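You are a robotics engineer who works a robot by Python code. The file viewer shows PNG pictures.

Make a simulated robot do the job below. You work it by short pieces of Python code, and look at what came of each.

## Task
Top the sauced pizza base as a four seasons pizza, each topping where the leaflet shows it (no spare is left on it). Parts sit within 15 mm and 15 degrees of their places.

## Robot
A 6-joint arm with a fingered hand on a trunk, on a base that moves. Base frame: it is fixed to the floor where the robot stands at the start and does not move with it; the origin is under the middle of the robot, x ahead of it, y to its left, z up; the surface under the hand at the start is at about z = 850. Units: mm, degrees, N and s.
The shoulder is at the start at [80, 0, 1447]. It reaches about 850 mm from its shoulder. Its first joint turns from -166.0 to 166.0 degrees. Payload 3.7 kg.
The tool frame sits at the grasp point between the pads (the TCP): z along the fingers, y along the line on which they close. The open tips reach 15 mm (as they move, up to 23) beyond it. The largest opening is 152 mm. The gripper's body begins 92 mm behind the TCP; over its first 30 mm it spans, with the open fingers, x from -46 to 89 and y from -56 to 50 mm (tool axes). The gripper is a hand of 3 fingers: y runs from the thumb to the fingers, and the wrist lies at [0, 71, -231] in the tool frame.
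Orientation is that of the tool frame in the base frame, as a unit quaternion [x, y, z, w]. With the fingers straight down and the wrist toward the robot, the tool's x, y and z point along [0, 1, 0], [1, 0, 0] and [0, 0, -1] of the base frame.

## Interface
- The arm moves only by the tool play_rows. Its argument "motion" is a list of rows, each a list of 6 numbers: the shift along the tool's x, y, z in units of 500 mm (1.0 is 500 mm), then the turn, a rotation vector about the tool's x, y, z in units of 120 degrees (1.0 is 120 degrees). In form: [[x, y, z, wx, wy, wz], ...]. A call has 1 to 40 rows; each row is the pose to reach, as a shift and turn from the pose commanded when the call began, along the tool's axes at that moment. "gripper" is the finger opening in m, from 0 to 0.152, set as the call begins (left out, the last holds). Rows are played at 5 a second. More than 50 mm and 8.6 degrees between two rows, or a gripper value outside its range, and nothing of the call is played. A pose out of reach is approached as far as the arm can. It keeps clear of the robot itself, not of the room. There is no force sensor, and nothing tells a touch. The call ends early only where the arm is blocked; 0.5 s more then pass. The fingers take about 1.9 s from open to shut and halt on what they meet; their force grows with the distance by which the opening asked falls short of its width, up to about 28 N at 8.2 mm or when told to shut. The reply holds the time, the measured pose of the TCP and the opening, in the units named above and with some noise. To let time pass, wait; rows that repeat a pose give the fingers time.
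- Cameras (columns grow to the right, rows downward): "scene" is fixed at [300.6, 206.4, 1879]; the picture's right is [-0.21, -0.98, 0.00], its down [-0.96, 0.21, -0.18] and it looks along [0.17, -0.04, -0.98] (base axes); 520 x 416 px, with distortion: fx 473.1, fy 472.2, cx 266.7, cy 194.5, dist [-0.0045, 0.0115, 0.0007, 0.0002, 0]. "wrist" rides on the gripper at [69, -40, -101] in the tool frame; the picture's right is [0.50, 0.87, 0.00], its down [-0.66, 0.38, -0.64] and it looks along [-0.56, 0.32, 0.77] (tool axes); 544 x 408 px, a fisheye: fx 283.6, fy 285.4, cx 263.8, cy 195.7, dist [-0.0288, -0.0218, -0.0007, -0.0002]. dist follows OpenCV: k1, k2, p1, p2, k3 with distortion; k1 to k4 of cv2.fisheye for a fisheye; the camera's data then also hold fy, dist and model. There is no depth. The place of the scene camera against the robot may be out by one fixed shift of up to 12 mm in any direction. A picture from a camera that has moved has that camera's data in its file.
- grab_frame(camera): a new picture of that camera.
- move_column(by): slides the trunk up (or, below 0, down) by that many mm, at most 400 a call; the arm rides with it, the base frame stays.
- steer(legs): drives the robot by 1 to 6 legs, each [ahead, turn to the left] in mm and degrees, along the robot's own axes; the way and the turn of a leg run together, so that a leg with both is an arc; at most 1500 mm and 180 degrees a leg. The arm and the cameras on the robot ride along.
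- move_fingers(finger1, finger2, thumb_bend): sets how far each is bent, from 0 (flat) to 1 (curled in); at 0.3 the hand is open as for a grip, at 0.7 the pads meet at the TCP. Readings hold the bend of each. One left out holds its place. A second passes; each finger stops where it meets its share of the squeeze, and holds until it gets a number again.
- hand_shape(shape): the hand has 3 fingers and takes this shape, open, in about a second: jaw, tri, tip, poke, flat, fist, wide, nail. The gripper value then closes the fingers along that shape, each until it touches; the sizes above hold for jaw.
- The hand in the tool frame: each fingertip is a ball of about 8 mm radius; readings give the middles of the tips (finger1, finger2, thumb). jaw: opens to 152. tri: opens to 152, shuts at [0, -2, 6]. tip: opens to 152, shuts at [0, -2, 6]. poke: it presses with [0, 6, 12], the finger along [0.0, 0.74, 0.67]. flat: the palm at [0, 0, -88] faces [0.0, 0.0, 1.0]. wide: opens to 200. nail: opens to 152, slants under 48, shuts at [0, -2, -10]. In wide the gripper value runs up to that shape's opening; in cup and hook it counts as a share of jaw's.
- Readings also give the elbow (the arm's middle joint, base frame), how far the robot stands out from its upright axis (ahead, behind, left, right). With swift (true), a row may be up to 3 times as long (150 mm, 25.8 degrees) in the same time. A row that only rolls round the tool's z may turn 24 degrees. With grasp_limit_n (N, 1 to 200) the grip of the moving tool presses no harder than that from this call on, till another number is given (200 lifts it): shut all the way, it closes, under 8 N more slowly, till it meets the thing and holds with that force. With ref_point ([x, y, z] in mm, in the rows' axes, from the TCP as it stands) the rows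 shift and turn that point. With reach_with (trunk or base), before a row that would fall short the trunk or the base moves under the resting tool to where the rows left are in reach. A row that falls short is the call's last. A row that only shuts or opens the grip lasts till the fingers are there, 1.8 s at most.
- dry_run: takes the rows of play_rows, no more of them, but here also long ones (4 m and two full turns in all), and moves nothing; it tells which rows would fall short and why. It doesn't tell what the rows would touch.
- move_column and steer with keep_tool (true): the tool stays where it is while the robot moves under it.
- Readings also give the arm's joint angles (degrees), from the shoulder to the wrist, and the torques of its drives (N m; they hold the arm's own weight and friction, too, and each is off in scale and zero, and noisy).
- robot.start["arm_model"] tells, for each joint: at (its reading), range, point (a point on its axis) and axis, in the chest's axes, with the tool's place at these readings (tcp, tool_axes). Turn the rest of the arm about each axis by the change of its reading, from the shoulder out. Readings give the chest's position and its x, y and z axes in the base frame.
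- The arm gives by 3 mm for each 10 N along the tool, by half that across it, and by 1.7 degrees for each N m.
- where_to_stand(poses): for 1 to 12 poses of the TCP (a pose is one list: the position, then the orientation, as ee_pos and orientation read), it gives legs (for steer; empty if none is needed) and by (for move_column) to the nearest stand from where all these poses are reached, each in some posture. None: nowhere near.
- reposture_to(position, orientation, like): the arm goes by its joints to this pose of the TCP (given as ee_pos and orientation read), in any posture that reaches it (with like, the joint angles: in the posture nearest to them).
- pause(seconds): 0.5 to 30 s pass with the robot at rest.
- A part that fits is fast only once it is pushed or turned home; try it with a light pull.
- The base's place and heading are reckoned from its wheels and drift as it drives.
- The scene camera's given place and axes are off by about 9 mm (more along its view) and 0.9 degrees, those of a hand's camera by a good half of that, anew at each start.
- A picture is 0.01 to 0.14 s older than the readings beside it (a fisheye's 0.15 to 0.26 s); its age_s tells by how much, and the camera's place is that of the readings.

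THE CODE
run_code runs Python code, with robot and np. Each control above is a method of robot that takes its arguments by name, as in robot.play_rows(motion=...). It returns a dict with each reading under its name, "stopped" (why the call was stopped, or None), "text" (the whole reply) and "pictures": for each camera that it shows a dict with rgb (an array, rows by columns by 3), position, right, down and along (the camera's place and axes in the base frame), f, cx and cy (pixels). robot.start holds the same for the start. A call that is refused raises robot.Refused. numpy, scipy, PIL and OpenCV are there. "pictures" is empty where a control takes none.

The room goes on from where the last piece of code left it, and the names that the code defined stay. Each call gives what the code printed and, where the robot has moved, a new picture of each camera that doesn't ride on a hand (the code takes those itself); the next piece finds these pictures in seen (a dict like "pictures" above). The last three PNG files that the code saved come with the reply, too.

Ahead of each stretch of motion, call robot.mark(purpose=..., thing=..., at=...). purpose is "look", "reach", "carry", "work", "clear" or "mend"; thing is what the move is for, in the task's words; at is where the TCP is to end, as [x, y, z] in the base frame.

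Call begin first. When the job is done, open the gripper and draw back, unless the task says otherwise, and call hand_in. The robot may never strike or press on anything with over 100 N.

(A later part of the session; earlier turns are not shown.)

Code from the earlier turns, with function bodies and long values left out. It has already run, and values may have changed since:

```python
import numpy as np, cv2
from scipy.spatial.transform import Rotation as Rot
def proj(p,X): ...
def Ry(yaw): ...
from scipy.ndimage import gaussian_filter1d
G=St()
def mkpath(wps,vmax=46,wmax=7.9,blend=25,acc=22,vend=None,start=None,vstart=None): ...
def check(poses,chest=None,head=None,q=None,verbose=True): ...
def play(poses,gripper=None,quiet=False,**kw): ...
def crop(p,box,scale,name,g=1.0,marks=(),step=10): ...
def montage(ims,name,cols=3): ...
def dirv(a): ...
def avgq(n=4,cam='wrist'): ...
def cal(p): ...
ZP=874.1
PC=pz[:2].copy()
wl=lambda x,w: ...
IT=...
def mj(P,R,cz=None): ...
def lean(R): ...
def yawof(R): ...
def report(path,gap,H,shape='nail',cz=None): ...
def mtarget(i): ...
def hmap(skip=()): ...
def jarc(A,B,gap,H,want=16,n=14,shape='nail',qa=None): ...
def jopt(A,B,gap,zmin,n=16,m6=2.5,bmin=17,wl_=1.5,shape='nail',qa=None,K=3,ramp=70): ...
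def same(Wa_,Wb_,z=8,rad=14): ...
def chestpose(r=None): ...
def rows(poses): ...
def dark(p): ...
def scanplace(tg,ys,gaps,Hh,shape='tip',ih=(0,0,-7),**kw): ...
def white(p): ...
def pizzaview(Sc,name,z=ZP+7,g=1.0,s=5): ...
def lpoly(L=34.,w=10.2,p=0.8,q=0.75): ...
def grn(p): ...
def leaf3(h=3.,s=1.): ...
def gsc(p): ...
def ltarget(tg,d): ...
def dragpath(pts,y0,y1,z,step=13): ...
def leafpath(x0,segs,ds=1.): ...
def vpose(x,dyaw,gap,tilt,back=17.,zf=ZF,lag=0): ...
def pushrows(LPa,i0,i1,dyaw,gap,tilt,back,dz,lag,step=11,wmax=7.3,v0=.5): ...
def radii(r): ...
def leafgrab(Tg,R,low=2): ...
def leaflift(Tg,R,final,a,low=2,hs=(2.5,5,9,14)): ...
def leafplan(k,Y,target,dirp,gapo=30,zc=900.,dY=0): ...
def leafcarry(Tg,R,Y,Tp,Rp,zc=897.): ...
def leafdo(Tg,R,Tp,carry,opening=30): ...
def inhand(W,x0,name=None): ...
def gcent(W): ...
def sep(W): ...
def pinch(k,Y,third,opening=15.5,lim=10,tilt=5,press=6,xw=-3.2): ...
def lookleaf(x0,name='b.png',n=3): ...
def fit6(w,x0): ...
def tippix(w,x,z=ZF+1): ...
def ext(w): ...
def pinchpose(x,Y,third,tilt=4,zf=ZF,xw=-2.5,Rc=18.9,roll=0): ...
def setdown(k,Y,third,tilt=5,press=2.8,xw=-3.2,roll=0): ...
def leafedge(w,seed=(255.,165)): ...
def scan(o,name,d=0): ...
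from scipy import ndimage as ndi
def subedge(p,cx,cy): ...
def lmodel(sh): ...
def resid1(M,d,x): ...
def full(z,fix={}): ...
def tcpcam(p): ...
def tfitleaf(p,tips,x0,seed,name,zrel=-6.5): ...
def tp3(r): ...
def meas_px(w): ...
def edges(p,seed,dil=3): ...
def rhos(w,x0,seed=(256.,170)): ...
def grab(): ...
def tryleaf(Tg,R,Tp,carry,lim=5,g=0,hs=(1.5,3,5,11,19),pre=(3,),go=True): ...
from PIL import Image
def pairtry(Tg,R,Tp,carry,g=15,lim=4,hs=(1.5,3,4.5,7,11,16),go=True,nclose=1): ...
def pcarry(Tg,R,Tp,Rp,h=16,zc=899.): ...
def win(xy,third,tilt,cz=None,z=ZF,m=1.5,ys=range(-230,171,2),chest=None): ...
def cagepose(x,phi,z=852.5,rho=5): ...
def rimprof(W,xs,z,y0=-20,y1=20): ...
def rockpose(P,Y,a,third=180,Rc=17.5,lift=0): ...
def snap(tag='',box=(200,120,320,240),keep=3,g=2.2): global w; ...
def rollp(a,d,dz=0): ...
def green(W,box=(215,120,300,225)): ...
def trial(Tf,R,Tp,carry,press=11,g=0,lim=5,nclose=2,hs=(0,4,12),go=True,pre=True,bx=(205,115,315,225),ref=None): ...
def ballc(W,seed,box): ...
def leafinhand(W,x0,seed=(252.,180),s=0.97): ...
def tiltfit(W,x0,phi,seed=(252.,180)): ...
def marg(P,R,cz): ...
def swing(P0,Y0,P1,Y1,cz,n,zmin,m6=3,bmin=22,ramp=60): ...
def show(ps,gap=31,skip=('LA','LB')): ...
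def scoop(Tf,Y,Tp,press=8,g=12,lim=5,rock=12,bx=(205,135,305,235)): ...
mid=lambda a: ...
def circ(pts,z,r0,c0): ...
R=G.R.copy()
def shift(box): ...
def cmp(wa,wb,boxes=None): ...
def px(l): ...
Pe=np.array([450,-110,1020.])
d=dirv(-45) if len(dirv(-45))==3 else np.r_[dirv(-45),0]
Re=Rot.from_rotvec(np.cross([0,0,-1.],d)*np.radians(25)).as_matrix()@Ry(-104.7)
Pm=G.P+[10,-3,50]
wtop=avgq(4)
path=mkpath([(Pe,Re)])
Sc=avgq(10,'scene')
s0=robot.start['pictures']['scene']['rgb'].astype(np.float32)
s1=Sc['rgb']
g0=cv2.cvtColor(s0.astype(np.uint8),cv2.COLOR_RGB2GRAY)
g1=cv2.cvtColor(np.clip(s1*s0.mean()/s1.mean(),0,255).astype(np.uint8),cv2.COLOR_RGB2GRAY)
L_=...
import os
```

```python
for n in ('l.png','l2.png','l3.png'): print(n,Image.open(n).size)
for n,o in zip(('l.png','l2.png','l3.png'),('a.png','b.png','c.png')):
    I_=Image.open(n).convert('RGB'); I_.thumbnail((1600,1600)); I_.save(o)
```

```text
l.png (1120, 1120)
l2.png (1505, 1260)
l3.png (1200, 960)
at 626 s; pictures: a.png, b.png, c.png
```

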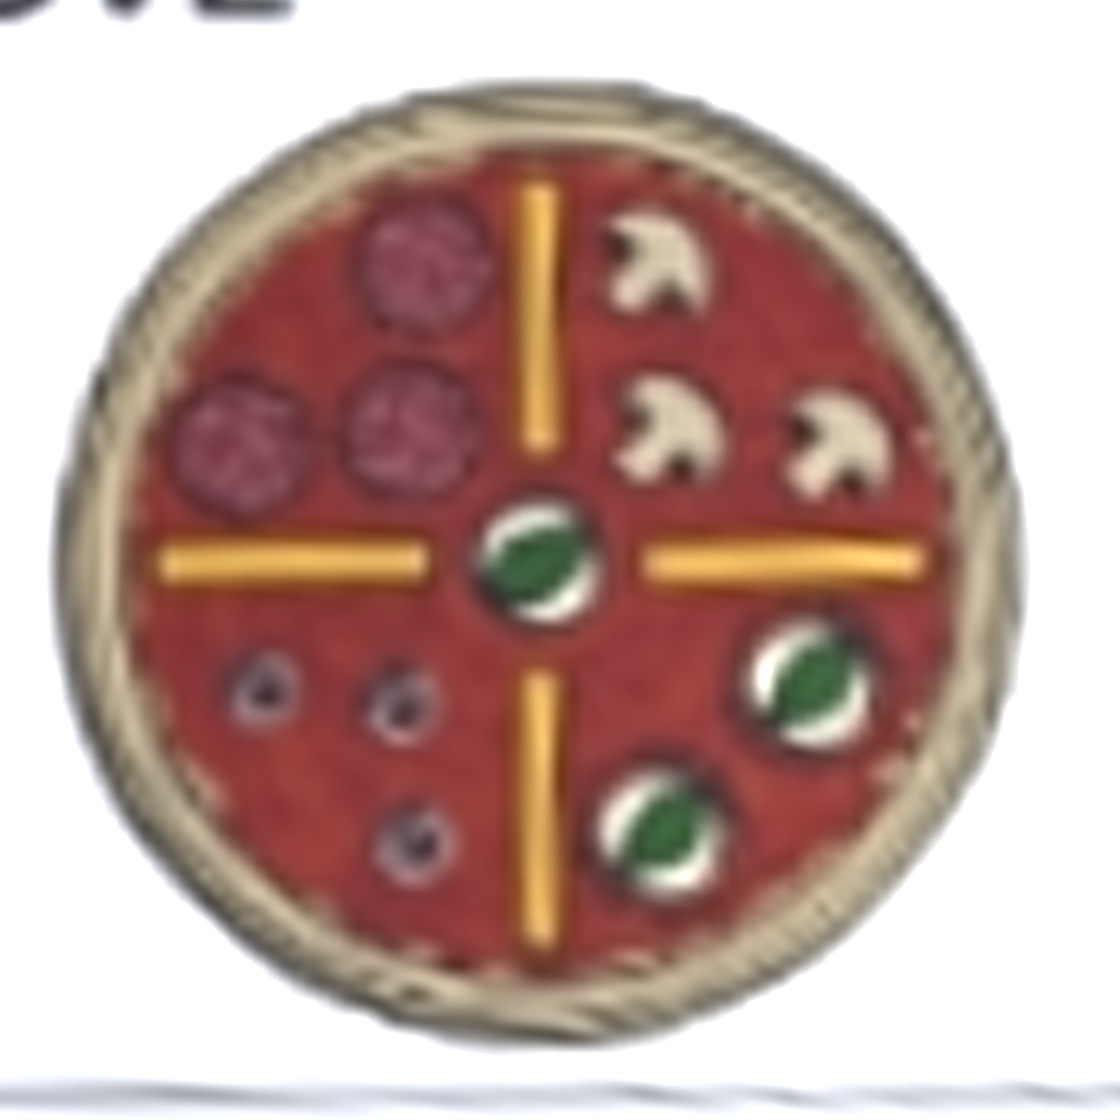

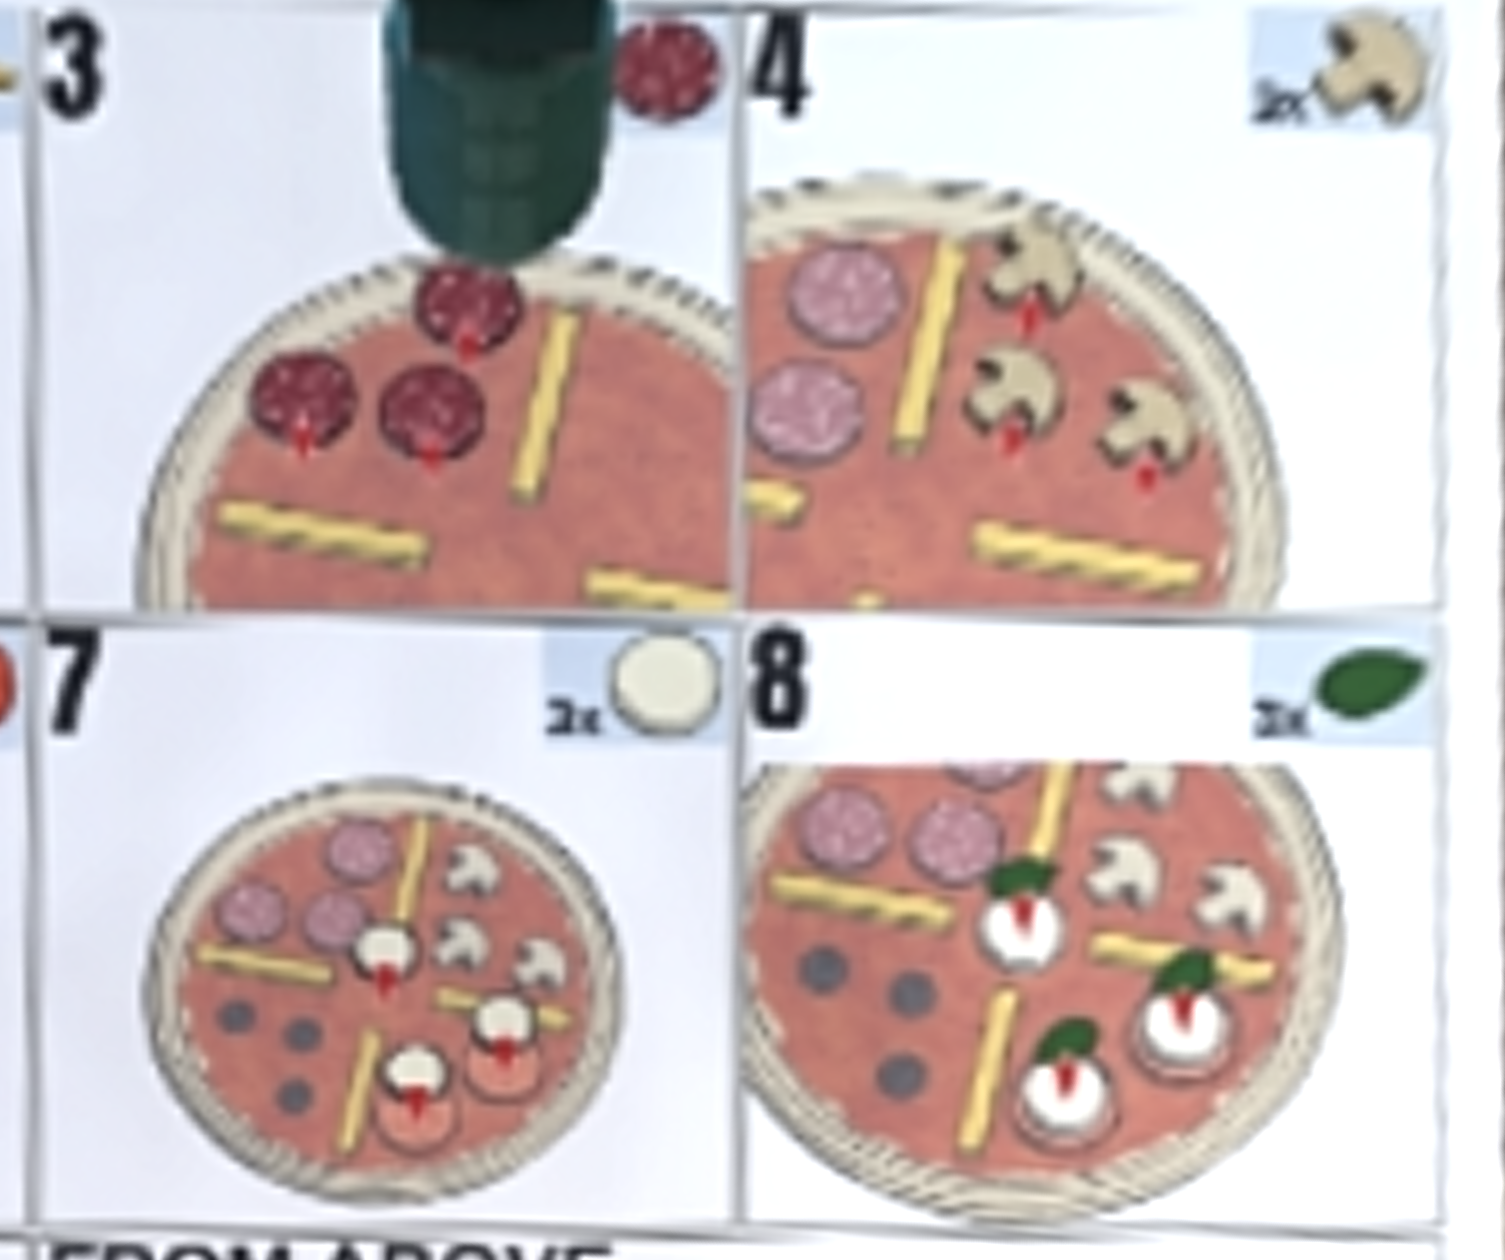

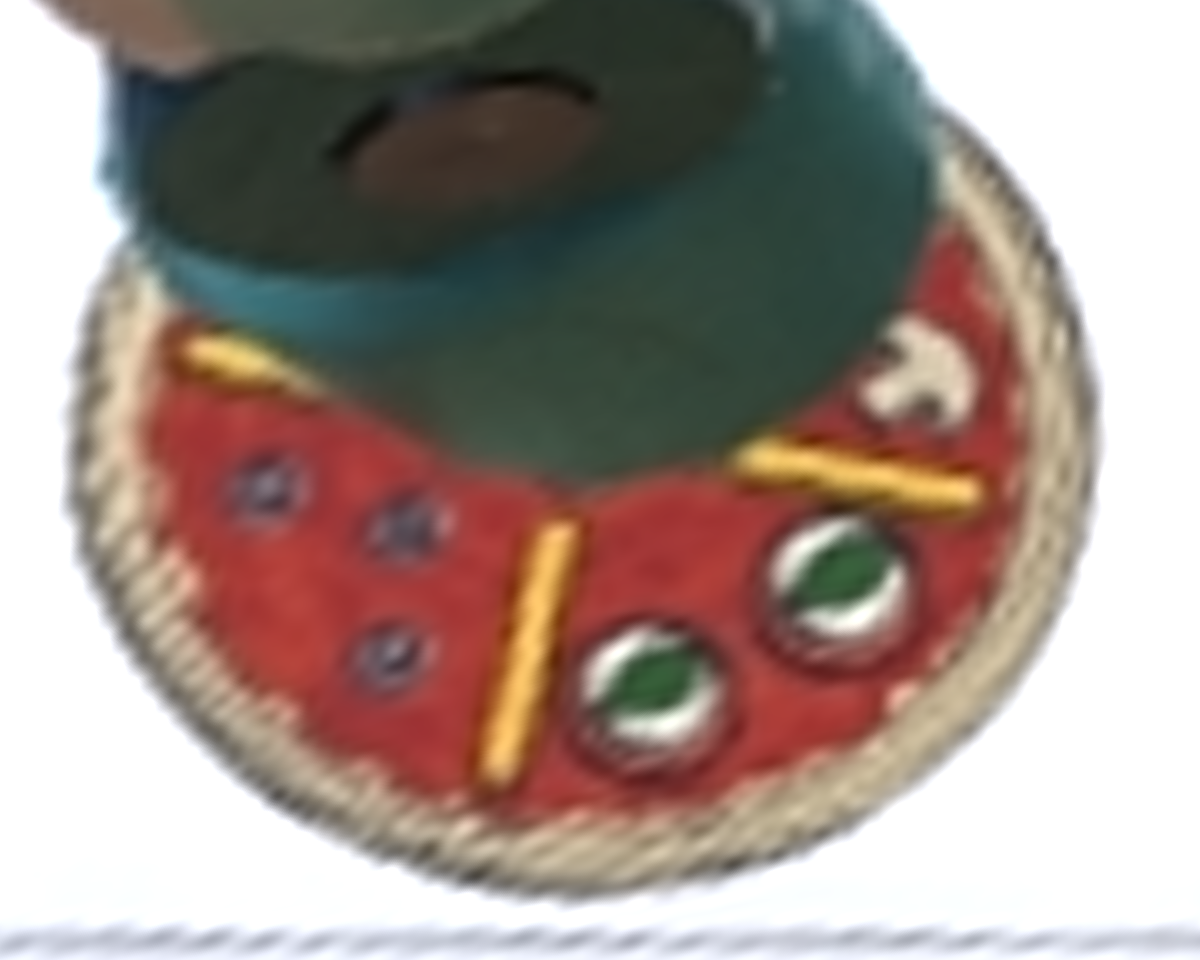

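```python
Lf=np.array(Image.open('l.png').convert('RGB')).astype(np.float32)
ang=np.arange(0,360,0.5)
# leaflet: outer ellipse of the crust
m=(Lf[...,2]<200); m=ndi.binary_opening(m,iterations=4); lab,n=ndi.label(m); m=ndi.binary_fill_holes(lab==lab[566,300])
c=max(cv2.findContours(m.astype(np.uint8),cv2.RETR_EXTERNAL,cv2.CHAIN_APPROX_NONE)[0],key=len); el=cv2.fitEllipse(c); print(el)
lc=np.array(el[0]); lr=np.mean(el[1])/2
rs=np.arange(0.78,0.905,0.004)
U_=lc[0]-np.outer(rs*lr,np.sin(np.radians(ang))); V_=lc[1]-np.outer(rs*lr,np.cos(np.radians(ang)))
pl=cv2.remap(Lf,U_.astype(np.float32),V_.astype(np.float32),cv2.INTER_LINEAR)
S0c=dict(cal(Sc)); 
def polar(img,rr,cen,z):
    X_=np.stack([cen[0]+np.outer(rr,np.cos(np.radians(ang))),cen[1]+np.outer(rr,np.sin(np.radians(ang))),np.full((len(rr),len(ang)),z)],-1)
    uv=proj(S0c,X_); return cv2.remap(img.astype(np.float32),uv[...,0].astype(np.float32),uv[...,1].astype(np.float32),cv2.INTER_CUBIC)
pr=polar(s0,rs*143,PC,ZP+2)
def prof(p):
    f=p[...,1]/(p[...,0]+1); f=np.clip((f-0.55)/0.25,0,1).sum(0); return f-gaussian_filter1d(f,24,mode='wrap')
fa,fb=gaussian_filter1d(prof(pl),2,mode='wrap'),gaussian_filter1d(prof(pr),2,mode='wrap')
cc=np.array([np.corrcoef(np.roll(fa,k),fb)[0,1] for k in range(720)]); o=np.argsort(-cc)[:8]; print([(ang[k],round(cc[k],2)) for k in o])
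print([(k/2,round(cc[k],2)) for k in range(-6,26,2)])
Image.fromarray(np.clip(np.r_[pl,pr*1.2],0,255).astype(np.uint8)).resize((1800,400),Image.BICUBIC).save('a.png')
```

```text
((537.4180297851562, 562.5328979492188), (968.0330810546875, 972.521240234375), 45.09541320800781)
[(np.float64(4.5), np.float64(0.86)), (np.float64(5.0), np.float64(0.85)), (np.float64(4.0), np.float64(0.83)), (np.float64(5.5), np.float64(0.81)), (np.float64(3.5), np.float64(0.76)), (np.float64(6.0), np.float64(0.74)), (np.float64(3.0), np.float64(0.67)), (np.float64(6.5), np.float64(0.64))]
[(-3.0, np.float64(-0.33)), (-2.0, np.float64(-0.3)), (-1.0, np.float64(-0.21)), (0.0, np.float64(-0.05)), (1.0, np.float64(0.18)), (2.0, np.float64(0.44)), (3.0, np.float64(0.67)), (4.0, np.float64(0.83)), (5.0, np.float64(0.85)), (6.0, np.float64(0.74)), (7.0, np.float64(0.52)), (8.0, np.float64(0.25)), (9.0, np.float64(-0.01)), (10.0, np.float64(-0.22)), (11.0, np.float64(-0.36)), (12.0, np.float64(-0.43))]
at 626 s; pictures: a.png
```

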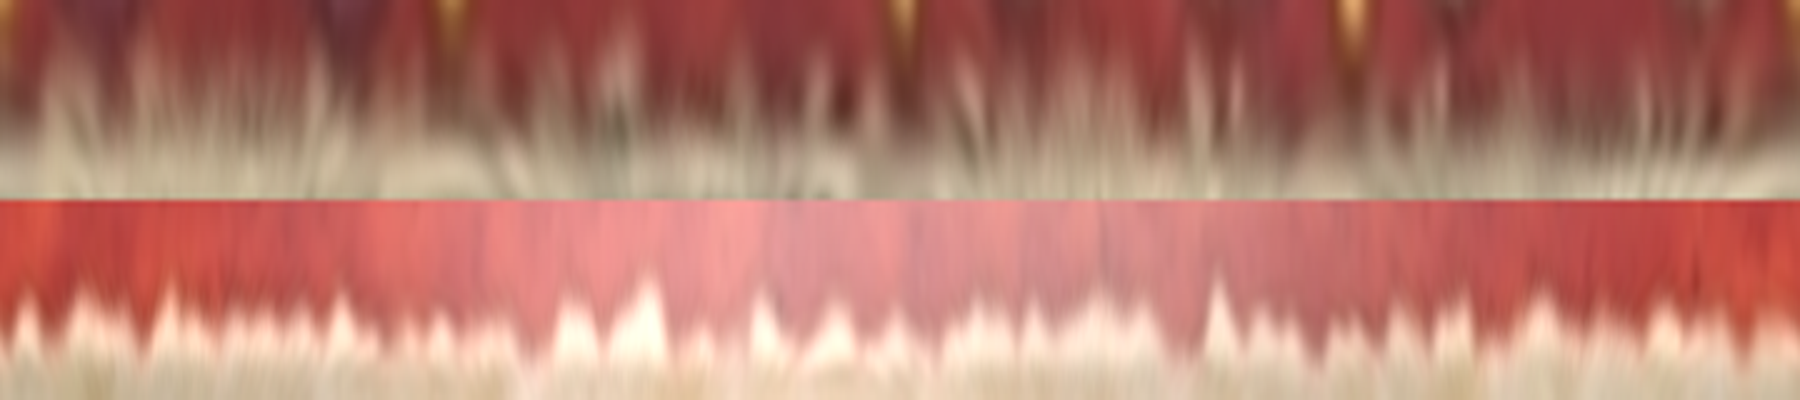

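```python
th=4.6; lc=np.array([540.,563.]); k=143/485.
lp=dict(sf=(540,318),sr=(785,562),sl=(294,563),sn=(540,808),s0=(412,432),s1=(425,265),s2=(242,445),m1=(668,430),m2=(657,265),m3=(838,445),o0=(402,705),o1=(263,690),o2=(414,843),t0=(812,685),t1=(663,832),z0=(540,565),z1=(812,685),z2=(663,832),LC=(540,565),LA2=(812,685),LA3=(663,832))
for n,(u,v) in lp.items():
    t=PC+(u-lc[0])*k*dirv(th-90)[:2]+(lc[1]-v)*k*dirv(th)[:2]; e=IT[n][1][:2]-t
    print(n,t.round(1),'err',e.round(1),'%.1f'%np.linalg.norm(e),'yaw',IT[n][1][2].round(1))
print(G.last['ee_pos'],G.last['finger_gap'])
```

```text
Traceback (most recent call last):
  File "code412", line 5, in <module>
    print(n,t.round(1),'err',e.round(1),'%.1f'%np.linalg.norm(e),'yaw',IT[n][1][2].round(1))
                                                                       ^^^^^^^^^^^^^^^^^
AttributeError: 'int' object has no attribute 'round'
at 626 s; pictures: none, as the robot has not moved
```

```python
for n,(u,v) in lp.items():
    t=PC+(u-lc[0])*k*dirv(th-90)[:2]+(lc[1]-v)*k*dirv(th)[:2]; x_=np.array(IT[n][1],float); e=x_[:2]-t
    print(n,t.round(1),'err',e.round(1),'%.1f'%np.linalg.norm(e),'yaw %.1f'%x_[2])
print(G.last['ee_pos'],G.last['finger_gap'])
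```

```text
sf [529.2 174.2] err [-3.2  5.3] 6.2 yaw 4.0
sr [463.2  96.4] err [-2.7 -3.4] 4.4 yaw 95.0
sl [451.3 240.7] err [6.2 7.3] 9.6 yaw 94.5
sn [385.1 162.6] err [-1.1  0.9] 1.5 yaw 9.4
s0 [492.6 209.1] err [0.7 2.1] 2.2 yaw 0.0
s1 [542.  209.2] err [1.4 2.1] 2.6 yaw 0.0
s2 [484.8 258.7] err [-0.1  3. ] 3.0 yaw 0.0
m1 [499.3 133.9] err [-1.5  0.6] 1.6 yaw -39.0
m2 [547.5 141. ] err [-1.9  2.5] 3.1 yaw -39.0
m3 [498.9  83.6] err [ 1.4 -2. ] 2.4 yaw -41.0
o0 [412.2 205.6] err [-2.2  1. ] 2.4 yaw 0.0
o1 [413.3 246.8] err [-2.2  2.1] 3.0 yaw 0.0
o2 [371.9 198.8] err [-4.4  0.7] 4.4 yaw 0.0
t0 [427.7  85.5] err [ 0.5 -0.3] 0.6 yaw 0.0
t1 [381.  125.9] err [-2.2 -0.7] 2.3 yaw 0.0
z0 [456.6 168.3] err [ 0.4 -0.3] 0.5 yaw 0.0
z1 [427.7  85.5] err [1.8 1.5] 2.3 yaw 0.0
z2 [381.  125.9] err [-2.3  4.8] 5.4 yaw 0.0
LC [456.6 168.3] err [-0.4  2. ] 2.0 yaw -53.0
LA2 [427.7  85.5] err [ 3.5 -0.8] 3.5 yaw 141.9
LA3 [381.  125.9] err [-4.2  4.2] 5.9 yaw 145.4
[452.6, -108.1, 1022.7] 106.1
at 626 s; pictures: none, as the robot has not moved
```

Request:
hand_in()

```text
Handed in.
```

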